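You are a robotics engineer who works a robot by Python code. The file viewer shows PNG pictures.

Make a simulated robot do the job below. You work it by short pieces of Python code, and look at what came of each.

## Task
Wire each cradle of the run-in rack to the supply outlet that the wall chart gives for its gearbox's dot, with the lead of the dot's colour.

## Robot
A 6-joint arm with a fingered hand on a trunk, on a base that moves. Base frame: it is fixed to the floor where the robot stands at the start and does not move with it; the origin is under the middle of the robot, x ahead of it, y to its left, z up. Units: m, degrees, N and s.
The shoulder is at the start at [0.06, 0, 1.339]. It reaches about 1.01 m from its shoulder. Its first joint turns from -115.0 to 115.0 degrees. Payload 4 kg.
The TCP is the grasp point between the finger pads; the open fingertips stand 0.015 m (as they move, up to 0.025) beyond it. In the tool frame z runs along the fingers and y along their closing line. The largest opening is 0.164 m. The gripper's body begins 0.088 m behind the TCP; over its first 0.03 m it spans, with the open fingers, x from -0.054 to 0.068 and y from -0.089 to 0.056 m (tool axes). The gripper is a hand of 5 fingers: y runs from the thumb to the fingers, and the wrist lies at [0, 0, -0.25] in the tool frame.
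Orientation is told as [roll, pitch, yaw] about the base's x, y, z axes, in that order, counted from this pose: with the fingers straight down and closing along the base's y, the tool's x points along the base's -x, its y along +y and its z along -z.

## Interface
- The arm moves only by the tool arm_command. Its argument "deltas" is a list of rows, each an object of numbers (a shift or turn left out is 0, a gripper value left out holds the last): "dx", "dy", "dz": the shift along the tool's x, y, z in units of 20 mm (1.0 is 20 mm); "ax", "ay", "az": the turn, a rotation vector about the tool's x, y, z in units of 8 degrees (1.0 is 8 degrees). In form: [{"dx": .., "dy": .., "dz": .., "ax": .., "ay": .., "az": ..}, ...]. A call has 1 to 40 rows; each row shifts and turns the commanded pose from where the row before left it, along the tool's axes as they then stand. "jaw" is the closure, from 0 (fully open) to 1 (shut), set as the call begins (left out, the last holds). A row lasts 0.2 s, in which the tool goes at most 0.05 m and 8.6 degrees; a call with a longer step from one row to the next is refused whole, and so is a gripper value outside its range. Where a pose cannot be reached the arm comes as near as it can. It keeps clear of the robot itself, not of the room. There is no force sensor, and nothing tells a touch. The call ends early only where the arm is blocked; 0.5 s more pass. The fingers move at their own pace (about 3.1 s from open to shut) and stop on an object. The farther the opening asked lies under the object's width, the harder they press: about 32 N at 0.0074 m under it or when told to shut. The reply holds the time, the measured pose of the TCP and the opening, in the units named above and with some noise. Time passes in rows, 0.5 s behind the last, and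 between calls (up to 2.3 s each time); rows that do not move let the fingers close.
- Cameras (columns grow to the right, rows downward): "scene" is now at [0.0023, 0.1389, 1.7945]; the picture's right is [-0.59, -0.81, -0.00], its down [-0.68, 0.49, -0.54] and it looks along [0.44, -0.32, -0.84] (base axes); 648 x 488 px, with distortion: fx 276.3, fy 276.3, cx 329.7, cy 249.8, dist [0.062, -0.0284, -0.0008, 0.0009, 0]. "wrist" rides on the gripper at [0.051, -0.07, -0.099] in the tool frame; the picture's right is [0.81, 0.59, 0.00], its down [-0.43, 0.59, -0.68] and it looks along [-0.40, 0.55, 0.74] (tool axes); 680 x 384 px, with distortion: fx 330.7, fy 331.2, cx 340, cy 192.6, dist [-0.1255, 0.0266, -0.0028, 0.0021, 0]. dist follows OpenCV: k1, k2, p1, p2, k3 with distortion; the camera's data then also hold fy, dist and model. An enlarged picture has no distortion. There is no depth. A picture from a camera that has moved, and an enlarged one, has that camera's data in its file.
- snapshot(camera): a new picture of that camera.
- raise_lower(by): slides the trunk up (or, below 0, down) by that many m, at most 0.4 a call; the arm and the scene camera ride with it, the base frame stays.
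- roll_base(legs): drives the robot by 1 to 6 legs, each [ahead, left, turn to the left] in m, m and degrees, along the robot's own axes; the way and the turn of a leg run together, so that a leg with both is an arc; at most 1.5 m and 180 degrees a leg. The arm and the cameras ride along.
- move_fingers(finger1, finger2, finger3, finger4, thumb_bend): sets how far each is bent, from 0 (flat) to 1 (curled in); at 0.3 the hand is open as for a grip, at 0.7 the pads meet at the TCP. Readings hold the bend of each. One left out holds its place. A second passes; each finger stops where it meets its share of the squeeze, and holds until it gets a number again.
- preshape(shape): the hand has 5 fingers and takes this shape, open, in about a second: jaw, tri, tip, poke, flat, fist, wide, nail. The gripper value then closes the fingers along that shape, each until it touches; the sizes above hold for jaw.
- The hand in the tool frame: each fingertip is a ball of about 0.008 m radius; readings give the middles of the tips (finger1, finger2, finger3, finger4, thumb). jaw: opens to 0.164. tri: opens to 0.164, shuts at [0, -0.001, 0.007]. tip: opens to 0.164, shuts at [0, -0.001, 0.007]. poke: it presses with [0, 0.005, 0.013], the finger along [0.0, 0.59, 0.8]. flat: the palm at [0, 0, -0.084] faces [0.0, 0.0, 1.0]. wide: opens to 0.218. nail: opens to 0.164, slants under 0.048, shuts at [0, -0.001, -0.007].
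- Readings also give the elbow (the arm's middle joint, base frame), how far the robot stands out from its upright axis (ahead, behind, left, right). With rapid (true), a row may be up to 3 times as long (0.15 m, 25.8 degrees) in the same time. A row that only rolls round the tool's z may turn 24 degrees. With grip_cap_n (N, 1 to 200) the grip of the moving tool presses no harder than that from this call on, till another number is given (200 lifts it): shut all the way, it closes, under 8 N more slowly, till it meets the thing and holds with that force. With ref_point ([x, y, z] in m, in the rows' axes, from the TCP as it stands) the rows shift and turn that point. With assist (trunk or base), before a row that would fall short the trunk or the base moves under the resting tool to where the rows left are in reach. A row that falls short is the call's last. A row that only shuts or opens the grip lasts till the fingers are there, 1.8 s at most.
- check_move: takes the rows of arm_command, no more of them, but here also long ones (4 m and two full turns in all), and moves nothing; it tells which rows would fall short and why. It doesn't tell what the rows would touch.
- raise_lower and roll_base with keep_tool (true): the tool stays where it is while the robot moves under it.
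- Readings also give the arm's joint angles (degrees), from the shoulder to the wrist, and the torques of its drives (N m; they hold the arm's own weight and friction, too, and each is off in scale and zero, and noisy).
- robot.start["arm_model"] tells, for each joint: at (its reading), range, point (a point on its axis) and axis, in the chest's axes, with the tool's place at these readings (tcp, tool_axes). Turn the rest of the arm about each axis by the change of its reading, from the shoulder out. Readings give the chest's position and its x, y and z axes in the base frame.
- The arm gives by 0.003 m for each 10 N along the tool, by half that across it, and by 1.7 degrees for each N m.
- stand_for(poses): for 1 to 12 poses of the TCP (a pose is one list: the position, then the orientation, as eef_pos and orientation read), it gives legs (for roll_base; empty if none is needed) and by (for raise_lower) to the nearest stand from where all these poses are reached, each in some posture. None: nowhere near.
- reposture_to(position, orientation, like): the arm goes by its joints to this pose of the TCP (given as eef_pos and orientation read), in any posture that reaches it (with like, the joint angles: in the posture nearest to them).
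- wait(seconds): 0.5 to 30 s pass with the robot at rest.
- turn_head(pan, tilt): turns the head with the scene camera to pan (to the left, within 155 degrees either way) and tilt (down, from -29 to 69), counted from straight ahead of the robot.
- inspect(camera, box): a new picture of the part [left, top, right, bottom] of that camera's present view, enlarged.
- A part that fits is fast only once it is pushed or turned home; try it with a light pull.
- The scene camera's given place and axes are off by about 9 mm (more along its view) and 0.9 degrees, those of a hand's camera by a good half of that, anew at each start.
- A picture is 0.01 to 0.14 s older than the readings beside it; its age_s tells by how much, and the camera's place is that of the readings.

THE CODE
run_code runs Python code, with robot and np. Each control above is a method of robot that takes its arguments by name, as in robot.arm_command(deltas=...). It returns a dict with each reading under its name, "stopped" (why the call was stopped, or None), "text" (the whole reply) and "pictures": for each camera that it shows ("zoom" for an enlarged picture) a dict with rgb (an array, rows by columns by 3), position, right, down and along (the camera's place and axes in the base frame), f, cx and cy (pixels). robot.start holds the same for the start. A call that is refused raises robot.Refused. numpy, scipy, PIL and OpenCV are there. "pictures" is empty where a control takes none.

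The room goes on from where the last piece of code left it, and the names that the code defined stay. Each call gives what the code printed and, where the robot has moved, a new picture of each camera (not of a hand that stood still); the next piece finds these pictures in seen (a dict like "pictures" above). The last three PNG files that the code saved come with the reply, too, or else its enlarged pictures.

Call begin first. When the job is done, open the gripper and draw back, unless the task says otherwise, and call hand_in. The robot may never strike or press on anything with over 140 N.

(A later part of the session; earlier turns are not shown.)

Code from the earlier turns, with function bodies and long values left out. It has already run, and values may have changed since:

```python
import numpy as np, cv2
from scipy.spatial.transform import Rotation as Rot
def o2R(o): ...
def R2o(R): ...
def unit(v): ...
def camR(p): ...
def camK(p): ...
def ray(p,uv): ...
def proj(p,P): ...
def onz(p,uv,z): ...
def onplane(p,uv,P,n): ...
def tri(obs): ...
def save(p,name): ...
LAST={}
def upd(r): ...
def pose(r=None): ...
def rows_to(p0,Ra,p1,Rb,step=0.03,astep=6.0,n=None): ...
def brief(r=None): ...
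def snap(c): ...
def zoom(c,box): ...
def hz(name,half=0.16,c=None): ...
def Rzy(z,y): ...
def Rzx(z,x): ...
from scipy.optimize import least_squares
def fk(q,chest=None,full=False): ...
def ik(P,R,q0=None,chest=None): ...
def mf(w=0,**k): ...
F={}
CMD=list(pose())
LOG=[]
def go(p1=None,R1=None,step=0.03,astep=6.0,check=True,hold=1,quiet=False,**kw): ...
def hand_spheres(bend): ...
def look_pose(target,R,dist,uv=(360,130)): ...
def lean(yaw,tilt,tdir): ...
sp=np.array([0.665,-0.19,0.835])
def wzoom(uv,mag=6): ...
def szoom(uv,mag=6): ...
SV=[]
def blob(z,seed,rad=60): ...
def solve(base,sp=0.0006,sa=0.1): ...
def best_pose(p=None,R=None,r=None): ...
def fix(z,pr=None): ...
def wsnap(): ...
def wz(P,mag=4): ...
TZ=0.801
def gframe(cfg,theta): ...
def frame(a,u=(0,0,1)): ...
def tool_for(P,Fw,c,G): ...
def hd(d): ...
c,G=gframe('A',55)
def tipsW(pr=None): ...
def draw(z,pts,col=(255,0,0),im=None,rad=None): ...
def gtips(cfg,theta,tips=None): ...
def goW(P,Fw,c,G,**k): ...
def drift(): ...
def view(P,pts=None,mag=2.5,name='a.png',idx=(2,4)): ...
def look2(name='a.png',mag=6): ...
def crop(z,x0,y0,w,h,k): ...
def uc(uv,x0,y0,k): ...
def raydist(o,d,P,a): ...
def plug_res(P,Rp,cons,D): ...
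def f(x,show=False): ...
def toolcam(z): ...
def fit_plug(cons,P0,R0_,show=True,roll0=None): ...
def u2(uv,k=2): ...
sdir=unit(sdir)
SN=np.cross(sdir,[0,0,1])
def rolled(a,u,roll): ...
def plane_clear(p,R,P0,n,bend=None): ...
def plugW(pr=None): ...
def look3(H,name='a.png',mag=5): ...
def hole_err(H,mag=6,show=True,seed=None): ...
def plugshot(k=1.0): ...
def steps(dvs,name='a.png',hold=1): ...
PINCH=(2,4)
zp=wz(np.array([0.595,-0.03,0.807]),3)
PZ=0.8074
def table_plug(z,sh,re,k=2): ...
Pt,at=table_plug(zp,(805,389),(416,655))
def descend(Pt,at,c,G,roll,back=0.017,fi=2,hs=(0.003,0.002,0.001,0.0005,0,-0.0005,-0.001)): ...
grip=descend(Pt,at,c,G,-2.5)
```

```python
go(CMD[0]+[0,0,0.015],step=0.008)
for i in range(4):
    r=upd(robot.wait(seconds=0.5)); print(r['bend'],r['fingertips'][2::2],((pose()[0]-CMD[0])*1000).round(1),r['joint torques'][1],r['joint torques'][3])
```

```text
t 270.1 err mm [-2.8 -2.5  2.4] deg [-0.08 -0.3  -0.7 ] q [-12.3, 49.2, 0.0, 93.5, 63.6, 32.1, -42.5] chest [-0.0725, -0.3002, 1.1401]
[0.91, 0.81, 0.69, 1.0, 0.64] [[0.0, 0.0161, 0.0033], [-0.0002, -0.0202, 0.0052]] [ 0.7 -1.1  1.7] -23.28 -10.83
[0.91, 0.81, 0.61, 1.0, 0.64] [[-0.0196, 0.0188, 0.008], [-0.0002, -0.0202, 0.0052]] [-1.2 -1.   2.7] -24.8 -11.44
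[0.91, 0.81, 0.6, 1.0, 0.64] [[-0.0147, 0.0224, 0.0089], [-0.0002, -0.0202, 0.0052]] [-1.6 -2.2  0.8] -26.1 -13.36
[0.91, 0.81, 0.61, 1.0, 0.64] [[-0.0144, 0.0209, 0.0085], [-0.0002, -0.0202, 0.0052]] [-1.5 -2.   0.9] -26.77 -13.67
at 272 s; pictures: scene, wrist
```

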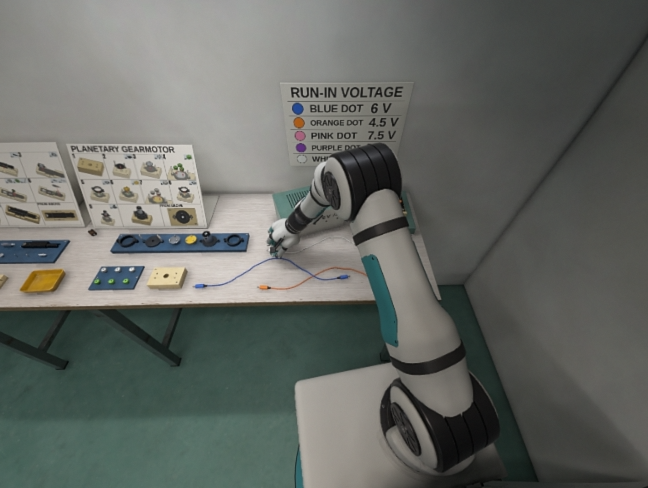

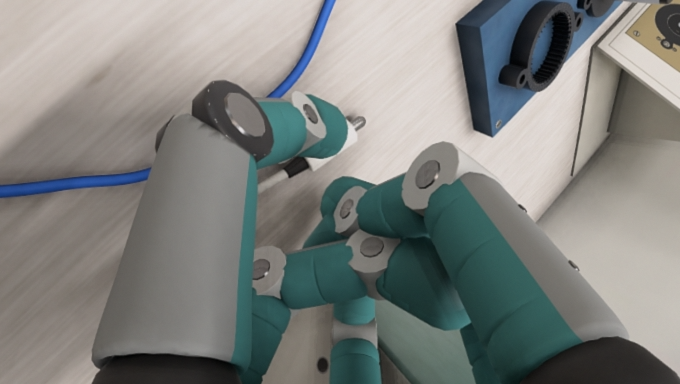

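```python
def watch(n=3):
    for i in range(n):
        r=upd(robot.wait(seconds=0.5)); print('   ',r['bend'],[r['fingertips'][i] for i in PINCH],((pose()[0]-CMD[0])*1000).round(1),r['joint torques'][1],r['joint torques'][3])
go(CMD[0]+[0,0,0.015],step=0.008)
mf(0,f3=0.5); watch()
mf(0,f3=0.635); watch()
```

```text
t 273.0 err mm [ 0.2 -0.2  1.9] deg [-0.1  -0.13 -0.59] q [-12.3, 47.5, 0.0, 94.0, 62.0, 32.7, -40.4] chest [-0.0725, -0.3, 1.1401]
{'f3': 0.5} -> [0.91, 0.81, 0.55, 1.0, 0.64] [[-0.0146, 0.0049, -0.031], [-0.0058, -0.0008, -0.0142], [-0.021, 0.0316, 0.0085], [0.0215, 0.0072, -0.0552], [-0.0002, -0.0202, 0.0052]] 0.0304
    [0.91, 0.81, 0.56, 1.0, 0.64] [[-0.0198, 0.03, 0.0075], [-0.0002, -0.0202, 0.0052]] [-6.  -0.   1.1] -29.02 -20.52
    [0.91, 0.81, 0.54, 1.0, 0.64] [[-0.023, 0.0328, 0.0087], [-0.0002, -0.0202, 0.0052]] [-6.4 -0.   1.4] -28.0 -21.35
    [0.91, 0.81, 0.52, 1.0, 0.64] [[-0.0234, 0.0371, 0.0092], [-0.0002, -0.0202, 0.0052]] [-5.8  0.1  0.9] -27.99 -20.67
{'f3': 0.635} -> [0.91, 0.81, 0.6, 1.0, 0.64] [[-0.0146, 0.0049, -0.031], [-0.0058, -0.0008, -0.0142], [-0.0163, 0.0226, 0.0083], [0.0215, 0.0072, -0.0552], [-0.0002, -0.0202, 0.0052]] 0.0304
    [0.91, 0.81, 0.6, 1.0, 0.64] [[-0.0175, 0.0209, 0.008], [-0.0002, -0.0202, 0.0052]] [-2.  -2.3  2. ] -24.38 -10.57
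    [0.91, 0.81, 0.6, 1.0, 0.64] [[-0.0175, 0.0209, 0.008], [-0.0002, -0.0202, 0.0052]] [-2.1 -2.3  2. ] -24.08 -10.57
    [0.91, 0.81, 0.6, 1.0, 0.64] [[-0.0175, 0.0209, 0.008], [-0.0002, -0.0202, 0.0052]] [-2.  -2.3  2. ] -24.46 -10.65
at 278 s; pictures: scene, wrist
```

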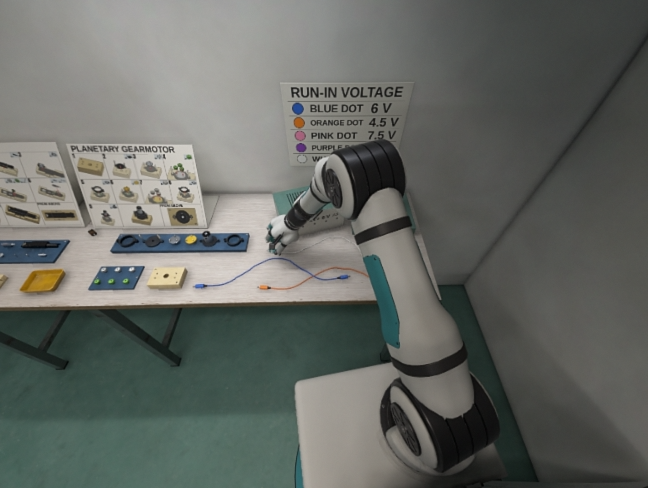

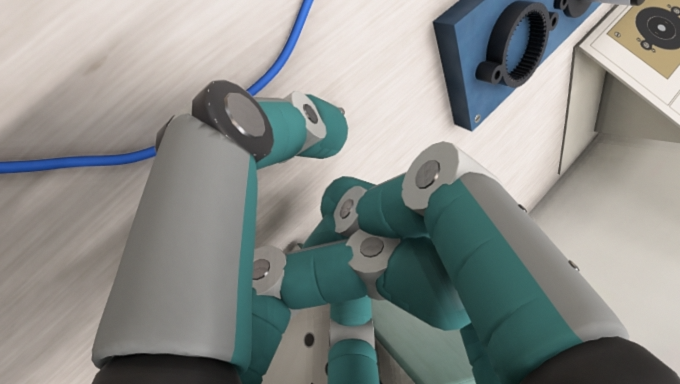

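```python
go(CMD[0]+[-0.04,0.01,0.0],step=0.01); go(CMD[0]+[0,0,0.04]); watch(2)
s10=SV[10]; w10=fix(s10['w'],best_pose(s10['p'],s10['R'],s10['r']))
for nm,uv in dict(topL=(416,48),botL=(309,22),topR=(426,249),botR=(359,205)).items():
    X=onplane(w10,uv,F['s15'],SN); print(nm,X,'along face from 1.5V',(X-F['s15'])@sdir)
ztop=onplane(w10,(416,48),F['s15'],SN)[2]
X=onz(w10,(503,170),ztop); print('back right top',X,(X-F['s15'])@SN)
s0=SV[5]; w5=fix(s0['w'],best_pose(s0['p'],s0['R'],s0['r']))
save(w5['rgb'],'a.png')
R=lean(-90,20,0); go(look_pose(sp+[0,0.03,0.02],R,0.31),R,hold=3)
for k in ['s15','s3','s45','s6']:
    z=wz(F[k],6); uv=proj(z,F[k]); b=blob(z,uv); 
    print(k, None if b is None else ((onplane(z,b[0],F[k],SN)-F[k])*1000).round(1))
```

```text
t 279.8 err mm [-0.7 -1.9  3.5] deg [-0.09 -0.22 -0.34] q [-14.2, 43.6, 0.0, 101.7, 68.1, 30.1, -46.3] chest [-0.0741, -0.3007, 1.1395]
t 280.8 err mm [-1.  -1.2  2.5] deg [-0.09 -0.22 -0.34] q [-14.3, 38.8, 0.0, 102.7, 62.3, 31.7, -39.5] chest [-0.074, -0.3007, 1.1395]
    [0.91, 0.81, 0.6, 1.0, 0.64] [[-0.0175, 0.0209, 0.008], [-0.0002, -0.0202, 0.0052]] [-1.3 -1.3  2.5] -22.03 -10.39
    [0.91, 0.81, 0.6, 1.0, 0.64] [[-0.0175, 0.0209, 0.008], [-0.0002, -0.0202, 0.0052]] [-1.3 -1.3  2.5] -21.72 -10.41
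topL [ 0.6389 -0.0904  0.9143] along face from 1.5V 0.030563186861205502
botL [ 0.6391 -0.0915  0.8075] along face from 1.5V 0.02944148362654312
topR [ 0.6789 -0.3192  0.9109] along face from 1.5V -0.20166553980920482
botR [ 0.6811 -0.3317  0.7979] along face from 1.5V -0.21440321786138983
back right top [ 0.8192 -0.2891  0.9143] 0.14341137168712825
t 283.6 err mm [-1.2 -0.5  2.4] deg [-0.1 -0.4 -0.2] q [-20.1, 21.3, 0.0, 109.4, -13.4, 30.7, 30.7] chest [-0.0736, -0.2999, 1.1402]
s15 None
s3 None
s45 None
s6 [-0.5  2.9  1. ]
at 284 s; pictures: scene, wrist, a.png
```

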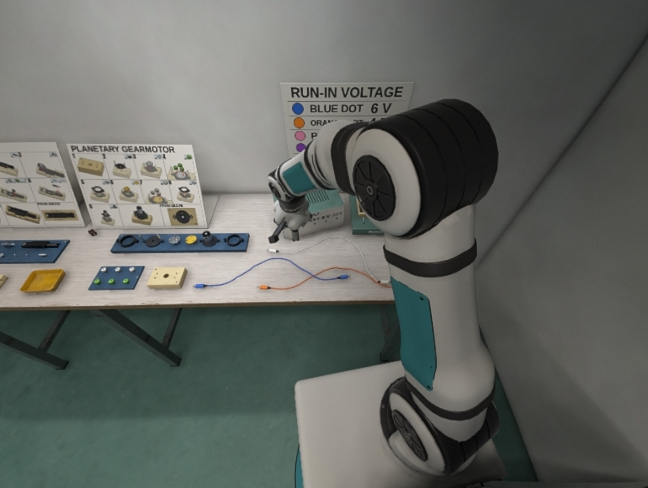

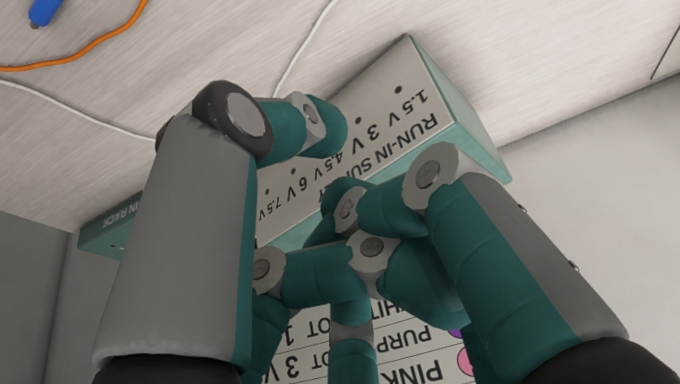

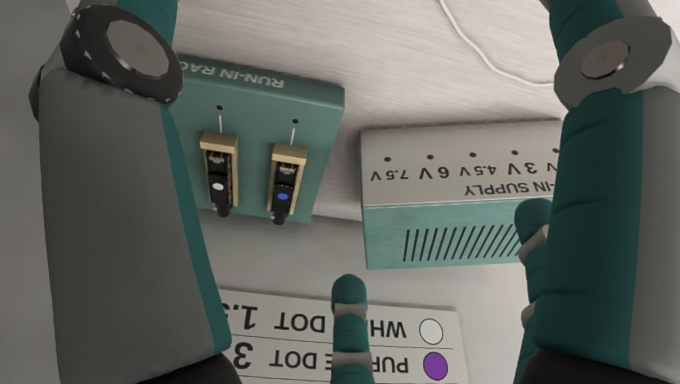

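```python
w=wsnap(); 
for k in ['s15','s3','s45','s6','s75']: print(k,proj(w,F[k]))
def find_hole(z,uv,maxd=90):
    g=cv2.GaussianBlur(z['rgb'].astype(np.float32).mean(2),(0,0),1.2); best=None
    x0,y0=max(0,int(uv[0])-maxd-50),max(0,int(uv[1])-maxd-50); sub=g[y0:int(uv[1])+maxd+50,x0:int(uv[0])+maxd+50]
    bg=cv2.morphologyEx(sub,cv2.MORPH_CLOSE,np.ones((101,101)))
    for fr in (0.6,0.72,0.82):
        cs,_=cv2.findContours((sub<bg*fr).astype(np.uint8),cv2.RETR_EXTERNAL,cv2.CHAIN_APPROX_NONE)
        for cn in cs:
            A=cv2.contourArea(cn)
            if len(cn)<20 or A<80: continue
            (cx,cy),(a,b),an=cv2.fitEllipse(cn)
            if abs(A/(np.pi*a*b/4)-1)>0.05 or max(a,b)>130: continue
            d=np.hypot(cx+x0-uv[0],cy+y0-uv[1])
            if d<maxd and (best is None or d<best[0]): best=(d,np.array([cx+x0,cy+y0]),(a,b))
        if best: break
    return best
V2={k:[] for k in ['s15','s3','s45','s6','s75']}
def collect():
    ims=[]
    for k in V2:
        z=wz(F[k],6); uv=proj(z,F[k]); b=find_hole(z,uv)
        if b: V2[k].append((z,b[1])); print(k,((onplane(z,b[1],F[k],SN)-F[k])*1000).round(1))
        ims.append(cv2.resize(draw(z,[F[k]],(0,255,0),rad=0.0033),(340,192)))
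    return np.hstack(ims)
a=collect()
R=lean(-30,25,0); go(look_pose(F['s3'],R,0.33,(380,70)),R,hold=3); b=collect()
for k,v in V2.items():
    if len(v)==2: X,e=tri(v); print(k,((X-F[k])*1000).round(1),e*1000)
save(np.vstack([a,b]),'a.png')
```

```text
s15 [394.018   88.8435]
s3 [354.4813 120.4867]
s45 [320.4826 147.9483]
s6 [291.2572 171.8105]
s75 [266.0728 192.503 ]
s15 [-0.5  3.   3.8]
s3 [-0.6  3.5  2.8]
s6 [-0.5  2.9  1. ]
s75 [-0.3  2.   0.1]
t 286.7 err mm [-0.2  1.   0.7] deg [ 0.04 -0.06 -0.07] q [-10.7, 13.3, 0.0, 114.1, -9.7, 28.1, -41.6] chest [-0.0738, -0.3004, 1.1402]
s15 [ 0.2 -1.   3.3]
s3 [-0.   0.1  2.3]
s45 [-0.1  0.8  1.2]
s6 [-0.2  1.1  0.1]
s75 [-0.2  1.  -1. ]
s15 [ 5.   2.1 -1.8] [0.2545 0.2545]
s3 [ 4.   1.7 -1.7] [0.2321 0.2321]
s6 [ 1.7  1.1 -1.3] [0.313 0.313]
s75 [ 0.4  1.  -1. ] [0.3729 0.3729]
at 287 s; pictures: scene, wrist, a.png
```

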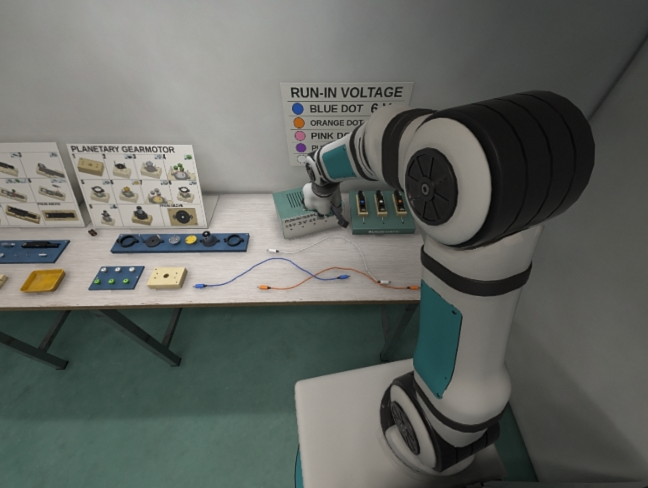

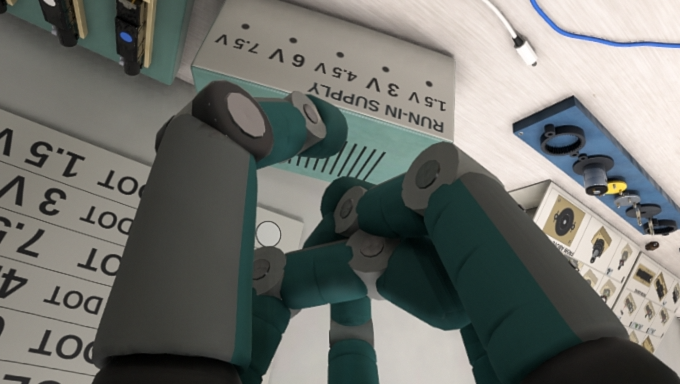

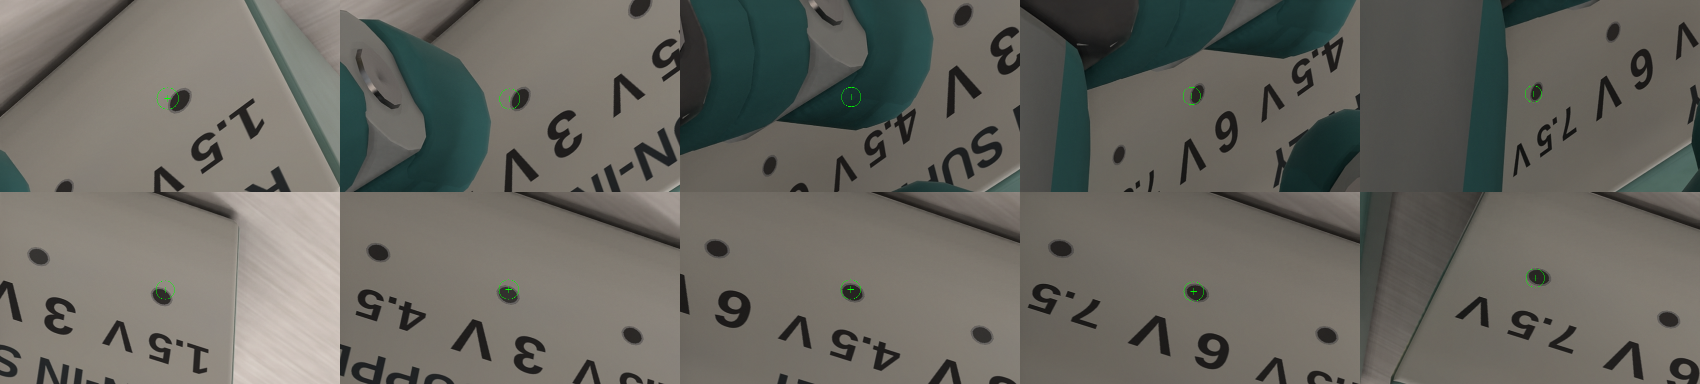

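```python
def best_pose(p=None,R=None,r=None):
    if p is not None:
        pm,Rm=pose(r); return 0.5*(p+pm),Rot.from_matrix([R,Rm]).mean().as_matrix()
    offs=[np.array(l[2]['eef_pos'])-l[0] for l in LOG[-3:]]; w=np.array([.25,.3,.45])
    pm,Rm=pose(); return CMD[0]+w@np.array(offs),Rot.from_matrix([CMD[1],Rm]).mean([.3,.7]).as_matrix()
def fs(x):
    res=[];sd=hd(x[2]+90)
    for i,k in enumerate(['s15','s3','s45','s6','s75']):
        X=np.array([x[0],x[1],x[3]])-sd*0.045*i
        for z,uv in V2[k]: res+=list(proj(z,X)-uv)
    return res
s_=least_squares(fs,[0.648,-0.12,9,0.853],x_scale=[.001,.001,1,.001]); print(s_.x,np.std(s_.fun))
SN=hd(s_.x[2]); sdir=hd(s_.x[2]+90)
for i,k in enumerate(['s15','s3','s45','s6','s75']): F[k]=np.array([s_.x[0]-0.0003,s_.x[1]-0.0005,0.8540])-sdir*0.045*i
rdir=unit((F['rL']-F['rR'])*[1,1,0]); RN=np.cross(rdir,[0,0,1])
for nm,uv,zz in [('rack front-left top',(345,108),0.840),('rack back-left top',(311,222),0.840),('cradle FL',(307,158),0.858),('cradle FR',(272,154),0.858),('dot',(283,196),0.875)]:
    X=onz(w5,uv,zz)-F['rL']; print(nm,round(X@RN,3),round(X@rdir,3))
w=wsnap(); 
for nm,uv in [('tray FR',(513,128)),('tray BR',(574,96))]: print(nm,onz(w,uv,0.815))
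print(tri([(w5,(283,196)),(fix(SV[0]['w'],best_pose(SV[0]['p'],SV[0]['R'],SV[0]['r'])),(0,0))])[0]*0)
save(SV[1]['w']['rgb'],'a.png'); save(SV[3]['w']['rgb'],'b.png')
```

```text
[ 0.6487 -0.1188  8.6088  0.8531] 1.6704829207830016
rack front-left top -0.027 0.044
rack back-left top 0.185 0.047
cradle FL 0.032 0.018
cradle FR 0.035 -0.018
dot 0.082 -0.0
tray FR [0.6858 0.0354 0.815 ]
tray BR [0.6056 0.042  0.815 ]
[ 0. -0.  0.]
at 287 s; pictures: a.png, b.png
```

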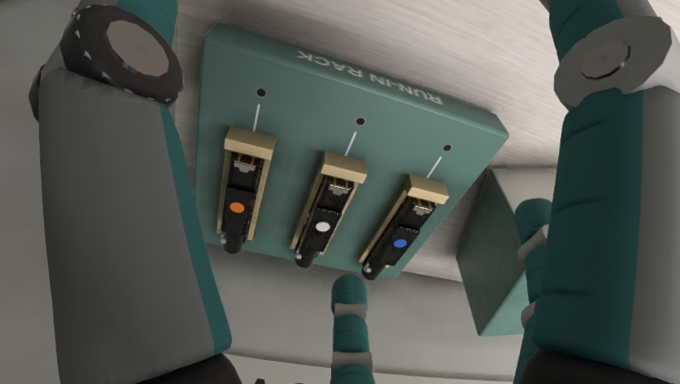

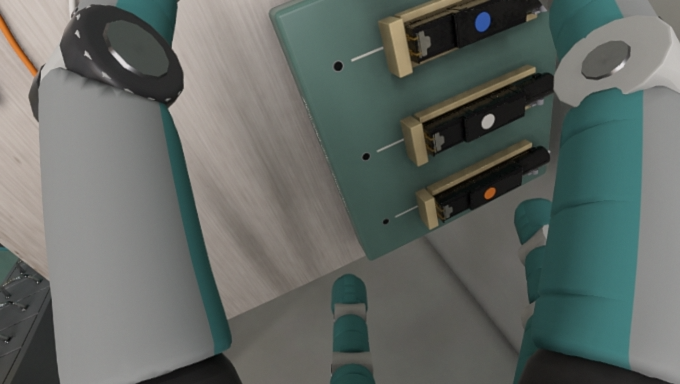

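```python
def svw(i): s=SV[i]; return fix(s['w'],best_pose(s['p'],s['R'],s['r']))
for nm,a,b in [('dot',(323,227),(488,121)),('motor',(304,260),(548,82)),('cradle corner',(365,161),(402,119)),('cradle corner2',(324,151),(415,165))]:
    X,e=tri([(svw(1),a),(svw(3),b)]); print(nm,round((X-F['rM'])@RN,3),round((X-F['rM'])@rdir,3),X[2].round(3),e)
EXTRA={}
def boxes():
    B={}
    def add(n,O,ex,lo,hi): B[n]=(np.array([O[0],O[1],0]),frame(ex),np.array(lo),np.array(hi))
    add('supply',F['s15'],SN,[0,-0.21,0.7],[0.145,0.031,0.915])
    add('rack',F['rL'],RN,[-0.028,-0.196,0.7],[0.19,0.046,0.8403])
    for k in ('rL','rM','rR'):
        add('cradle'+k,F[k],RN,[0.031,-0.019,0.8],[0.16,0.019,0.862]); add('gear'+k,F[k],RN,[0.045,-0.013,0.8],[0.18,0.013,0.885])
    add('tray',[0.6056,0.042],hd(-9.5),[0,-0.003,0.7],[0.085,0.5,0.83])
    add('wall',F['rL'],RN,[0.2,-2,0],[1,2,3])
    return B
def clear(p,R,bend=None,n=4,table=True):
    S,N=hand_spheres(LAST['bend'] if bend is None else bend); Wp=S[:,:3]@R.T+p; out=[]
    for k,(O,Fb,lo,hi) in boxes().items():
        L=(Wp-O)@Fb; q=np.maximum(lo-L,L-hi); d=np.linalg.norm(np.maximum(q,0),axis=1)+np.minimum(q.max(1),0)-S[:,3]
        i=d.argmin(); out.append((round(float(d[i])*1000,1),k,N[i]))
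    for k,(A,Bp,r) in EXTRA.items():
        u=Bp-A; t=np.clip((Wp-A)@u/(u@u),0,1); d=np.linalg.norm(Wp-A-np.outer(t,u),axis=1)-r-S[:,3]
        i=d.argmin(); out.append((round(float(d[i])*1000,1),k,N[i]))
    if table:
        d=Wp[:,2]-S[:,3]-TZ; i=d.argmin(); out.append((round(float(d[i])*1000,1),'table',N[i]))
    return sorted(out)[:n]
BA=[.91,.81,.635,1.0,.635]
for th in (55,65,75,85):
    c_,G_=gframe('A',th); p,R=tool_for(grip,rolled(at,[0,0,1],-2.5),c_,G_); print(th,clear(p,R,BA),ik(p,R))
```

```text
dot 0.095 0.001 0.866 [0.0005 0.0005]
motor 0.169 0.001 0.852 [0.0006 0.0006]
cradle corner 0.036 0.018 0.839 [0.0014 0.0014]
cradle corner2 0.032 -0.019 0.849 [0.0037 0.0037]
55 [(-2.0, 'table', 'th.3.00'), (3.7, 'supply', 'f3.1.00'), (76.2, 'tray', 'th.3.00'), (203.4, 'rack', 'palm')] (array([-12.2,  52. ,   0. ,  92. ,  65.1,  32.1, -44.8]), 0.0)
65 [(-1.7, 'table', 'th.3.00'), (1.3, 'supply', 'f3.1.00'), (73.3, 'tray', 'f1.1.00'), (219.1, 'rack', 'palm')] (array([-15.5,  51.6,   0. ,  88.3,  41.4,  30.3, -19.9]), 0.0)
75 [(-1.4, 'table', 'th.3.00'), (1.7, 'supply', 'f3.1.00'), (63.4, 'tray', 'f1.1.00'), (236.5, 'rack', 'palm')] (array([-18.8,  52.9,   0. ,  82.9,  19. ,  34.5,   3.3]), 0.0)
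85 [(-1.0, 'table', 'th.3.00'), (6.2, 'supply', 'f3.1.00'), (53.3, 'tray', 'f1.1.00'), (249.0, 'wall', 'f3.1.00')] (array([-22. ,  55.8,   0. ,  75.9,   3.4,  43.1,  19.1]), 0.0)
at 287 s; pictures: none, as the robot has not moved
```

```python
def path_clear(p1,R1,n=12,**k):
    out=[]
    for s in np.linspace(0,1,n):
        R=CMD[1]@Rot.from_rotvec(s*Rot.from_matrix(CMD[1].T@R1).as_rotvec()).as_matrix()
        out.append(clear(CMD[0]+(p1-CMD[0])*s,R,n=1,**k)[0])
    return min(out)
def safe(p1,R1=None,margin=8,**k):
    R1=CMD[1] if R1 is None else R1
    m=path_clear(np.array(p1),R1,n=25)
    if m[0]<margin: raise RuntimeError(f'too close {m}')
    return go(p1,R1,**k)
def safeW(P,Fw,c,G,**k): return safe(*tool_for(P,Fw,c,G),**k)
safeW([0.55,-0.03,0.93],frame(hd(72)),c,G)
mf(0.5,f3=0.55,th=0.55)
safeW([0.575,-0.035,0.845],frame(hd(72)),c,G,step=0.015,hold=3)
zp=wz(np.array([0.597,-0.04,0.807]),3); save(cv2.resize(zp['rgb'],None,fx=2,fy=2,interpolation=cv2.INTER_CUBIC),'a.png')
```

```text
t 289.8 err mm [ 0.7 -0.7  2.7] deg [-0.26 -0.01 -0.23] q [-14.5, 33.8, 0.0, 102.3, 54.6, 36.3, -28.6] chest [-0.0732, -0.3, 1.1402]
{'f3': 0.55, 'th': 0.55} -> [0.91, 0.81, 0.55, 1.0, 0.55] [[-0.0146, 0.0049, -0.031], [-0.0058, -0.0008, -0.0142], [-0.0235, 0.0308, 0.0071], [0.0215, 0.0072, -0.0552], [0.0001, -0.0359, 0.0047]] 0.0413
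t 293.1 err mm [-0.3 -0.6  1.4] deg [-0.15 -0.09 -0.09] q [-13.3, 45.9, 0.0, 96.3, 61.7, 33.7, -38.4] chest [-0.0742, -0.3008, 1.1395]
at 293 s; pictures: scene, wrist, a.png
```

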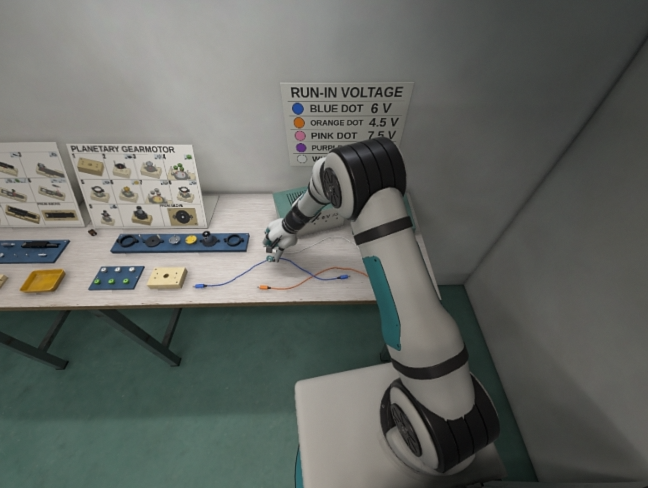

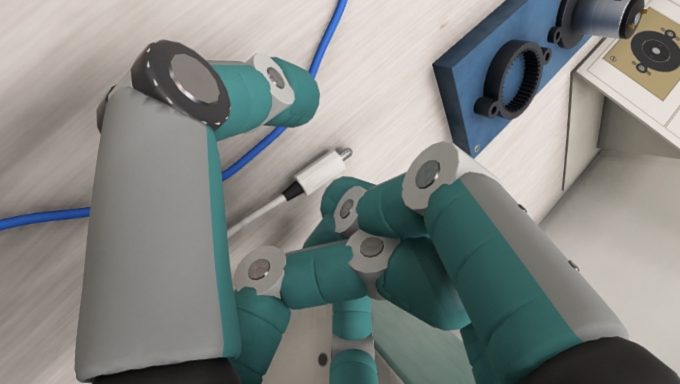

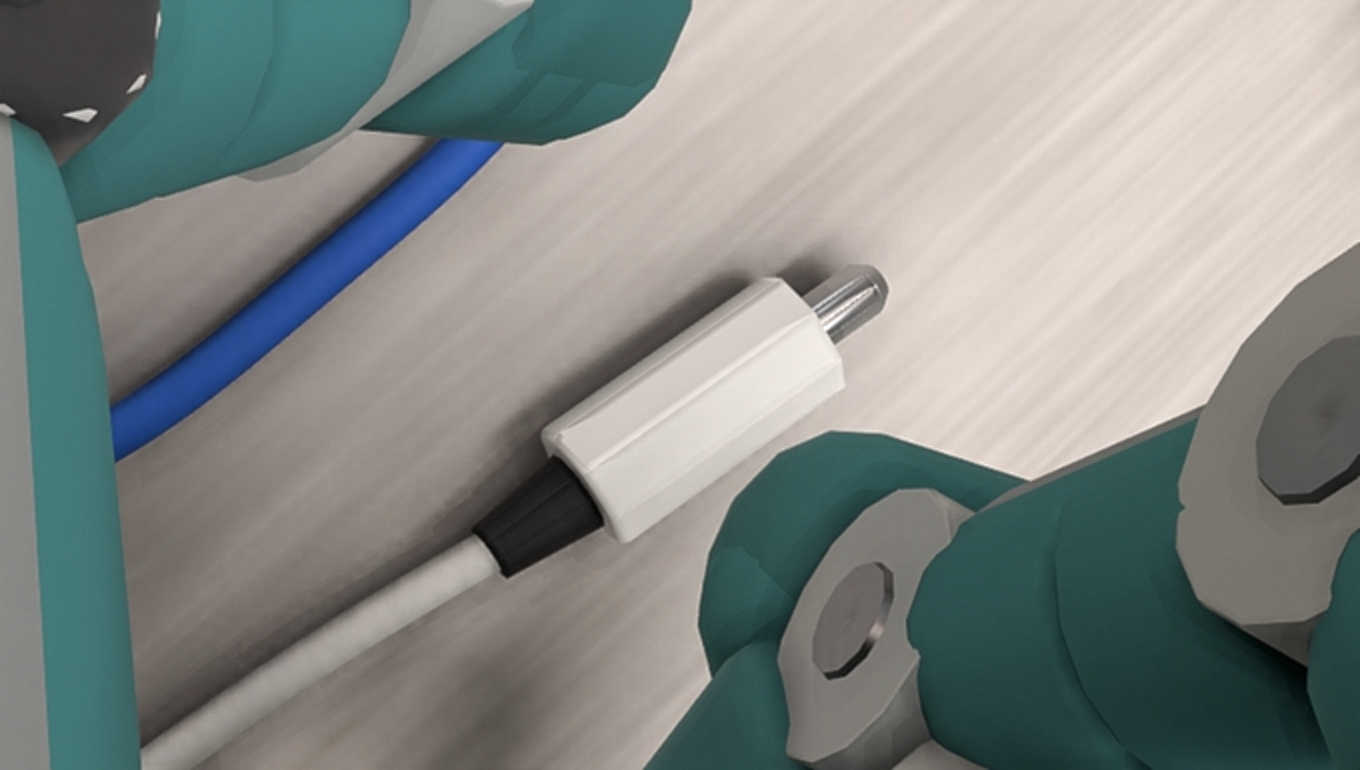

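```python
Pt,at=table_plug(zp,(866,288),(490,553))
def descend(Pt,at,c,G,roll,back=0.017,hs=(0.002,0.001,0.0005,0,-0.0005,-0.001,-0.0015),margin=3):
    grip=Pt-at*back; grip[2]=TZ+0.008; Fr=rolled(at,[0,0,1],roll)
    off=best_pose()[0]-CMD[0]; off[2]=0
    cl=clear(*tool_for(grip,Fr,c,G),table=False); print(cl); assert cl[0][0]>margin
    safeW(grip+[0,0,0.012]-off,Fr,c,G,step=0.008,hold=1,margin=margin)
    goW(grip+[0,0,0.004]-off,Fr,c,G,step=0.003,hold=2,quiet=True)
    t0=[LAST['fingertips'][i] for i in PINCH]
    for h in hs:
        goW(grip+[0,0,h]-off,Fr,c,G,step=0.002,hold=1,quiet=True,check=False)
        T=np.array(LAST['fingertips'])[list(PINCH)]@CMD[1].T+CMD[0]; t=[LAST['fingertips'][i] for i in PINCH]
        print(h,((pose()[0]-CMD[0])*1000).round(1),t,T[:,2],LAST['joint torques'][1],LAST['joint torques'][3])
        if t!=t0: print('touch'); break
    return grip
mf(1,f3=0.645,th=0.64)
grip=descend(Pt,at,c,G,-1.5,back=0.016)
watch(2)
z,s=view(grip,[Pt+at*0.009,Pt-at*0.036])
```

```text
front [ 0.6028 -0.0288  0.8074] heading 72.3 len 43.55662973694397 (43.7)
{'f3': 0.645, 'th': 0.64} -> [0.91, 0.81, 0.64, 1.0, 0.65] [[-0.0146, 0.0049, -0.031], [-0.0058, -0.0008, -0.0142], [-0.0124, 0.0175, 0.0076], [0.0215, 0.0072, -0.0552], [0.0005, -0.0177, 0.0043]] 0.0304
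[(2.5, 'supply', 'f3.1.00'), (74.2, 'tray', 'th.3.00'), (203.3, 'rack', 'palm'), (242.6, 'cradlerL', 'wrist')]
Traceback (most recent call last):
  File "code50", line 17, in <module>
    grip=descend(Pt,at,c,G,-1.5,back=0.016)
  File "code50", line 6, in descend
    cl=clear(*tool_for(grip,Fr,c,G),table=False); print(cl); assert cl[0][0]>margin
                                                                    ^^^^^^^^^^^^^^^
AssertionError
at 295 s; pictures: scene, wrist
```

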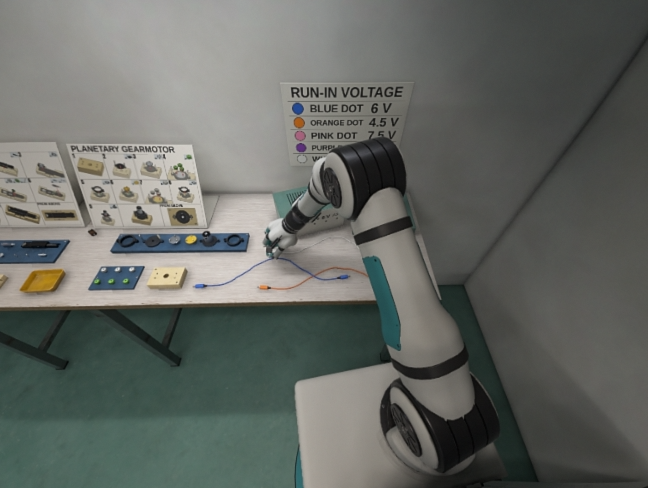

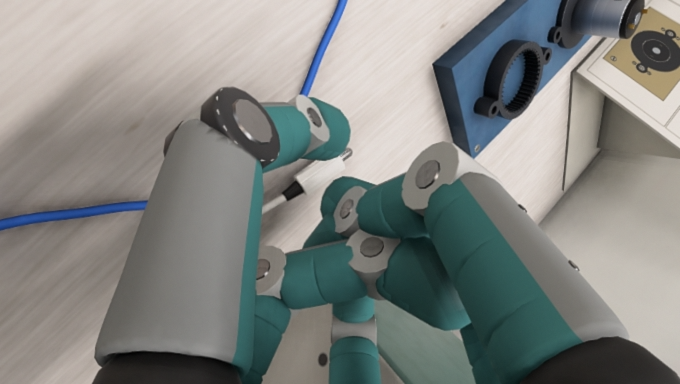

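```python
left=np.cross([0,0,1],at)
grip=descend(Pt+left*0.002,at,c,G,-1.5,back=0.016)
watch(2)
z,s=view(grip,[Pt+at*0.009,Pt-at*0.036])
```

```text
[(4.3, 'supply', 'f3.1.00'), (74.2, 'tray', 'th.3.00'), (204.3, 'rack', 'palm'), (243.9, 'cradlerL', 'wrist')]
t 296.6 err mm [-0.7 -0.5  1.7] deg [-0.11  0.13 -0.27] q [-12.3, 50.3, 0.0, 92.3, 62.5, 33.1, -40.9] chest [-0.0741, -0.3008, 1.1395]
0.002 [-0.  -1.1  2.7] [[-0.0124, 0.0175, 0.0076], [0.0005, -0.0177, 0.0043]] [0.81   0.8125] -24.15 -10.38
0.001 [-0.2 -1.2  3.2] [[-0.0124, 0.0175, 0.0076], [0.0005, -0.0177, 0.0043]] [0.809  0.8115] -24.59 -10.0
0.0005 [0.1 0.1 2. ] [[-0.0124, 0.0175, 0.0076], [0.0005, -0.0177, 0.0043]] [0.8085 0.811 ] -24.27 -10.38
0 [ 0.9 -0.5  2.2] [[-0.0124, 0.0175, 0.0076], [0.0005, -0.0177, 0.0043]] [0.808  0.8105] -25.28 -11.09
-0.0005 [ 0.5 -1.   2.7] [[-0.0124, 0.0175, 0.0076], [0.0005, -0.0177, 0.0043]] [0.8075 0.81  ] -24.64 -10.2
-0.001 [-0.8 -0.5  2.8] [[-0.0124, 0.0175, 0.0076], [0.0005, -0.0177, 0.0043]] [0.807  0.8095] -24.29 -9.86
-0.0015 [-0.9 -0.5  3.7] [[-0.0119, 0.0161, 0.0068], [0.0005, -0.0177, 0.0043]] [0.8071 0.809 ] -23.04 -9.41
touch
    [0.91, 0.81, 0.63, 1.0, 0.65] [[-0.0128, 0.018, 0.007], [0.0005, -0.0177, 0.0043]] [-1.1 -0.5  3.4] -23.27 -9.79
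    [0.91, 0.81, 0.64, 1.0, 0.65] [[-0.0109, 0.0155, 0.0072], [0.0005, -0.0177, 0.0043]] [0.8 0.3 3.5] -22.25 -9.06
at 303 s; pictures: scene, wrist, a.png
```

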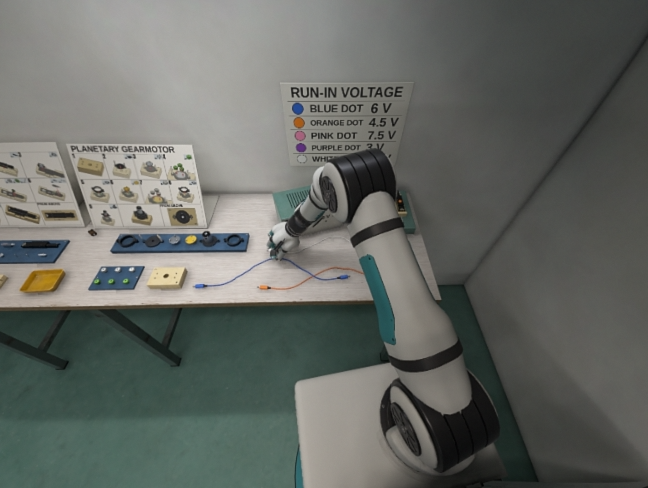

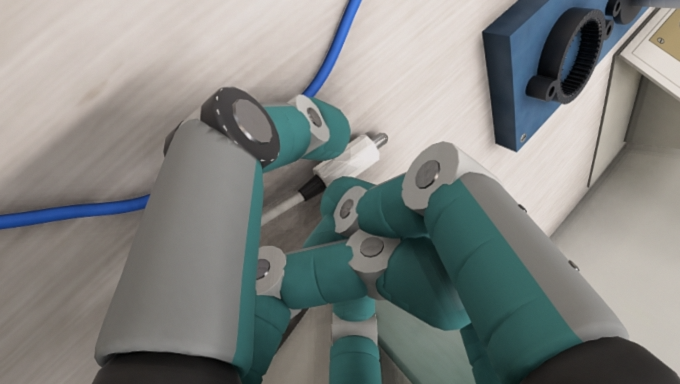

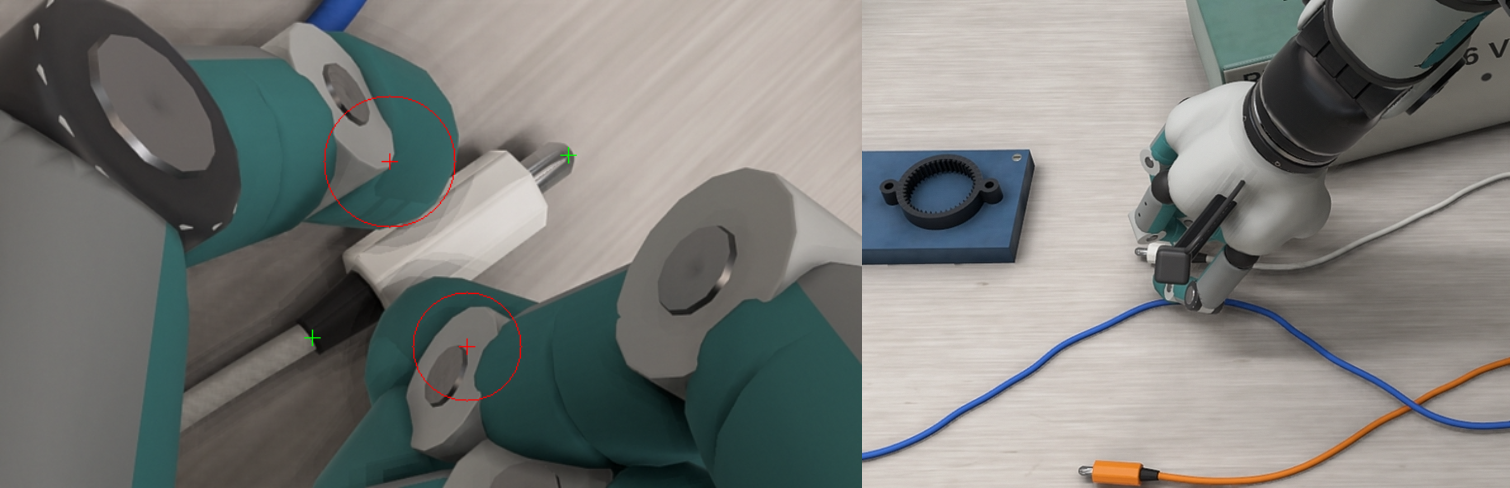

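```python
def rot_about(P,axis,deg):
    Q=Rot.from_rotvec(unit(axis)*np.radians(deg)).as_matrix(); return P+Q@(CMD[0]-P),Q@CMD[1]
p,R=rot_about(CMD[0]+CMD[1]@c,at,-2.2); go(p+[0,0,0.0002],R,hold=2); watch(1)
mf(0,f3=0.69,th=0.675); watch(2); print(tipsW()[[2,4]])
z,s=view(grip,[Pt+at*0.009,Pt-at*0.036])
```

```text
t 304.4 err mm [ 1.2 -1.3  2.2] deg [ 0.06  0.13 -0.25] q [-12.7, 51.3, 0.0, 93.1, 67.0, 30.6, -46.7] chest [-0.0741, -0.3008, 1.1395]
    [0.91, 0.81, 0.64, 1.0, 0.68] [[-0.0127, 0.017, 0.0068], [0.0001, -0.013, -0.002]] [ 1.2 -1.2  2.2] -24.64 -9.88
{'f3': 0.69, 'th': 0.675} -> [0.91, 0.81, 0.7, 1.0, 0.66] [[-0.0146, 0.0049, -0.031], [-0.0065, -0.0005, -0.0148], [-0.0058, 0.0061, 0.0069], [0.0215, 0.0072, -0.0552], [0.0003, -0.0068, -0.003]] 0.0194
    [0.92, 0.82, 0.67, 1.0, 0.68] [[-0.007, 0.0104, 0.0065], [0.0001, -0.0072, -0.0046]] [ 0.9 -1.4  4.9] -21.23 -7.77
    [0.92, 0.82, 0.69, 1.0, 0.67] [[-0.0061, 0.0086, 0.0074], [0.0001, -0.0072, -0.0046]] [-0.4 -0.5  3.2] -22.01 -7.58
[[ 0.606  -0.0459  0.8116]
 [ 0.5874 -0.0463  0.8209]]
at 308 s; pictures: scene, wrist, a.png
```

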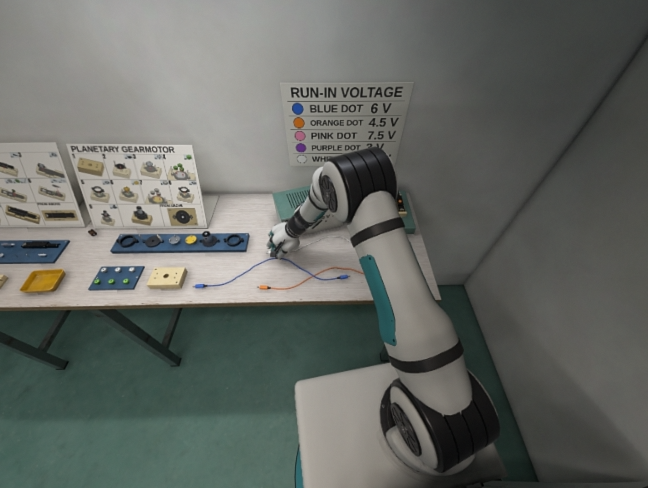

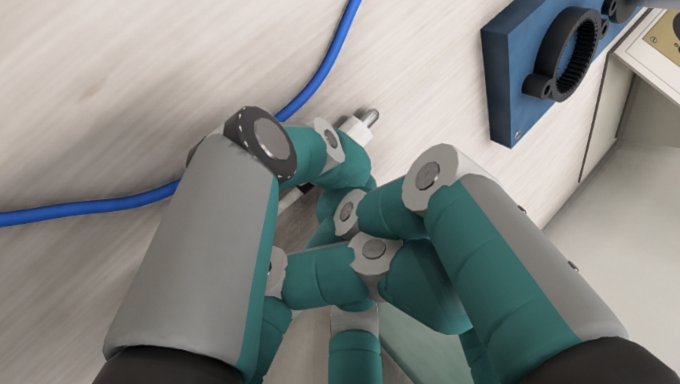

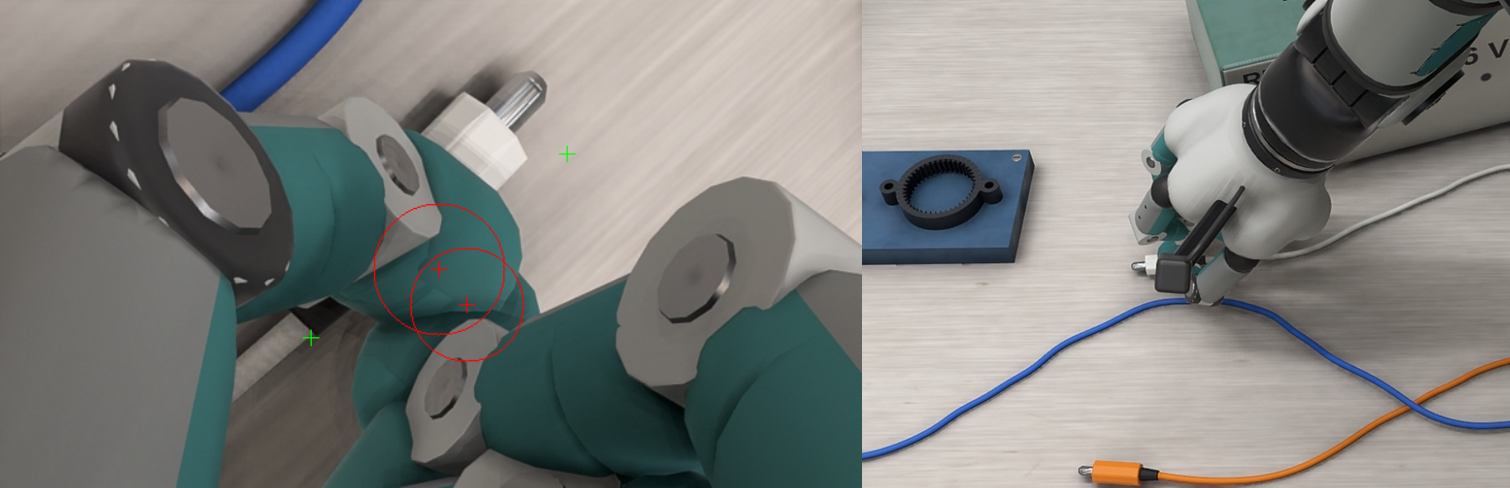

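```python
go(CMD[0]+[0,0,0.002],hold=0,quiet=True)
mf(0,f3=0.65,th=0.62)
go(CMD[0]+[-0.004,0,0.02],step=0.008)
safe(CMD[0]+[-0.05,0,0.09],margin=3)
mf(0.5,f3=0.4,th=0.4); mf(0.5,f2=0.4); mf(0.5,f1=0.4); mf(1.5,f4=0.4)
cB,GB=gframe('B',55)
p,R=tool_for([0.53,-0.03,0.93],frame(hd(80)),cB,GB); print(ik(p,R,np.array(LAST['joint angles'])+[0,0,0,0,0,0,144]))
go(p,R,astep=8)
mf(2,f2=1.0); mf(1.5,th=1.0); mf(1.5,f4=1.0); mf(1,f1=0.64,f3=0.64)
PINCH=(0,2)
for i in range(4):
    r=upd(robot.wait(seconds=0.5)); print(r['bend'],r['fingertips'])
```

```text
{'f3': 0.65, 'th': 0.62} -> [0.92, 0.82, 0.65, 1.0, 0.62] [[-0.0147, 0.0049, -0.0324], [-0.006, -0.0018, -0.0143], [-0.0102, 0.0145, 0.0076], [0.022, 0.0061, -0.0562], [-0.0001, -0.0165, -0.0026]] 0.0244
t 311.2 err mm [-0.2  0.8  1.8] deg [ 0.06  0.13 -0.25] q [-12.7, 48.2, 0.0, 95.0, 65.3, 31.0, -44.5] chest [-0.0741, -0.3008, 1.1395]
t 312.7 err mm [-0.4 -0.6  3.3] deg [ 0.07 -0.04 -0.35] q [-14.0, 32.1, 0.0, 107.3, 60.1, 32.1, -37.3] chest [-0.0746, -0.3009, 1.1395]
{'f3': 0.4, 'th': 0.4} -> [0.92, 0.82, 0.4, 1.0, 0.4] [[-0.0147, 0.0049, -0.0324], [-0.006, -0.0018, -0.0143], [-0.0411, 0.056, 0.0066], [0.022, 0.0061, -0.0562], [-0.0002, -0.0689, 0.0072]] 0.0701
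{'f2': 0.4} -> [0.92, 0.46, 0.4, 1.0, 0.41] [[-0.0148, 0.0044, -0.0306], [0.0324, 0.0463, 0.0089], [-0.0411, 0.056, 0.0066], [0.0219, 0.0078, -0.0559], [0.0005, -0.0705, 0.0065]] 0.0707
{'f1': 0.4} -> [0.5, 0.4, 0.4, 1.0, 0.41] [[0.0455, -0.0153, 0.0096], [0.0416, 0.0561, 0.0068], [-0.0411, 0.056, 0.0066], [0.0193, 0.0067, -0.0469], [0.0005, -0.0705, 0.0065]] 0.0562
{'f4': 0.4} -> [0.4, 0.4, 0.4, 0.4, 0.41] [[0.0661, -0.0212, 0.0074], [0.0416, 0.0561, 0.0068], [-0.0411, 0.056, 0.0066], [-0.0661, -0.0207, 0.007], [0.0005, -0.0705, 0.0065]] 0.0667
(array([-13.8,  33.9,   0. , 102.7,  53.3,  41. , 109.1]), 0.0)
t 325.1 err mm [-0.4 -1.5  1.1] deg [-0.08 -0.33  0.  ] q [-13.9, 33.4, 0.0, 103.1, 53.3, 40.7, 109.1] chest [-0.0745, -0.3008, 1.1395]
{'f2': 1.0} -> [0.4, 1.0, 0.4, 0.4, 0.41] [[0.0661, -0.0212, 0.0074], [-0.0129, -0.0161, -0.0466], [-0.0411, 0.056, 0.0066], [-0.0661, -0.0201, 0.0073], [0.0005, -0.0705, 0.0065]] 0.0671
{'th': 1.0} -> [0.4, 1.0, 0.4, 0.4, 0.88] [[0.0661, -0.0212, 0.0074], [-0.0137, -0.0141, -0.0492], [-0.0411, 0.056, 0.0066], [-0.0661, -0.0201, 0.0073], [0.0002, 0.019, -0.0238]] 0.0686
{'f4': 1.0} -> [0.4, 1.0, 0.4, 0.79, 0.93] [[0.0661, -0.0212, 0.0074], [-0.0152, -0.0153, -0.0523], [-0.0411, 0.056, 0.0066], [-0.0017, 0.0009, -0.0122], [-0.0003, 0.0194, -0.0267]] 0.0695
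{'f1': 0.64, 'f3': 0.64} -> [0.64, 1.0, 0.64, 0.79, 0.89] [[0.0189, -0.0063, 0.0069], [-0.0144, -0.0146, -0.0517], [-0.0122, 0.0157, 0.0058], [-0.0009, 0.0018, -0.0117], [-0.0002, 0.0198, -0.0272]] 0.0324
[0.64, 1.0, 0.64, 0.79, 0.9] [[0.0189, -0.0063, 0.0069], [-0.0144, -0.0146, -0.0517], [-0.0122, 0.0157, 0.0058], [-0.0009, 0.0018, -0.0117], [0.0003, 0.02, -0.0284]]
[0.64, 1.0, 0.64, 0.79, 0.9] [[0.0189, -0.0063, 0.0069], [-0.0144, -0.0146, -0.0517], [-0.0122, 0.0157, 0.0058], [0.0003, 0.0016, -0.0119], [0.0, 0.0214, -0.0267]]
[0.64, 1.0, 0.64, 0.79, 0.9] [[0.0189, -0.0063, 0.0069], [-0.0144, -0.0146, -0.0517], [-0.0122, 0.0157, 0.0058], [0.0003, 0.0016, -0.0119], [0.0004, 0.0214, -0.0284]]
[0.64, 1.0, 0.64, 0.8, 0.91] [[0.0189, -0.0063, 0.0069], [-0.0146, -0.0152, -0.0523], [-0.0122, 0.0157, 0.0058], [0.0007, 0.0015, -0.0118], [-0.0001, 0.0218, -0.028]]
at 338 s; pictures: scene, wrist
```

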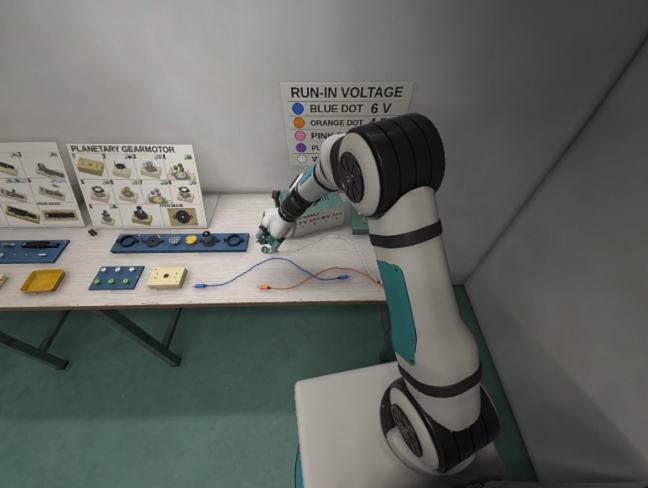

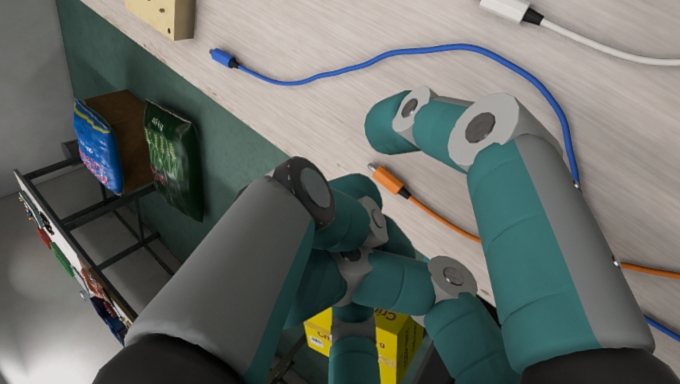

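```python
mf(1,f4=0.79,th=0.89)
for i in range(2):
    r=upd(robot.wait(seconds=0.5)); print(r['bend'],r['fingertips'])
S=snap('scene'); X=onz(S,(200,286),PZ); print(X, onz(S,(186,289),TZ),onz(S,(263,288),PZ))
mf(0.5,f1=0.55,f3=0.55)
c,G=cB,GB
p,R=tool_for([0.495,0.195,0.86],frame(hd(80)),c,G); print(ik(p,R),clear(p,R))
safe(p+[0,0,0.04],R); safe(p,R,hold=3)
zp=wz(np.array([0.49,0.205,0.807]),2.5); save(cv2.resize(zp['rgb'],None,fx=2,fy=2,interpolation=cv2.INTER_CUBIC),'a.png')
```

```text
{'f4': 0.79, 'th': 0.89} -> [0.64, 1.0, 0.64, 0.77, 0.87] [[0.0189, -0.0063, 0.0069], [-0.0159, -0.0163, -0.0482], [-0.0122, 0.0157, 0.0058], [0.003, 0.0014, -0.0034], [0.0005, 0.0174, -0.0183]] 0.0249
[0.64, 1.0, 0.64, 0.77, 0.9] [[0.0189, -0.0063, 0.0069], [-0.0153, -0.0161, -0.0477], [-0.0122, 0.0157, 0.0058], [0.0019, 0.001, -0.0042], [0.0003, 0.0179, -0.0197]]
[0.64, 1.0, 0.64, 0.77, 0.88] [[0.0189, -0.0063, 0.0069], [-0.0149, -0.0151, -0.0496], [-0.0122, 0.0157, 0.0058], [0.0034, 0.0006, -0.0041], [-0.0003, 0.0179, -0.0191]]
[0.484  0.2064 0.8074] [0.4847 0.2521 0.801 ] [0.4401 0.0053 0.8074]
{'f1': 0.55, 'f3': 0.55} -> [0.55, 1.0, 0.55, 0.77, 0.89] [[0.0372, -0.0118, 0.0057], [-0.0138, -0.0162, -0.0495], [-0.0229, 0.0311, 0.0076], [0.0034, 0.0006, -0.0041], [0.0003, 0.0174, -0.0201]] 0.0383
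(array([-36.1,  49.2,   0. ,  87.2,  56.6,  28.5, 124.7]), 0.0) [(46.8, 'table', 'f1.3.00'), (84.1, 'tray', 'f1.2.00'), (223.6, 'supply', 'palm'), (333.0, 'wall', 'cam')]
t 345.4 err mm [1.2 1.8 3. ] deg [-0.15 -0.27  0.04] q [-36.2, 44.9, 0.0, 87.8, 51.2, 30.4, 130.9] chest [-0.0732, -0.3003, 1.1397]
t 346.5 err mm [ 1.1 -0.3  1.1] deg [-0.08 -0.33  0.  ] q [-36.1, 49.1, 0.0, 87.2, 56.4, 28.3, 124.8] chest [-0.0732, -0.3001, 1.1397]
at 347 s; pictures: scene, wrist, a.png
```

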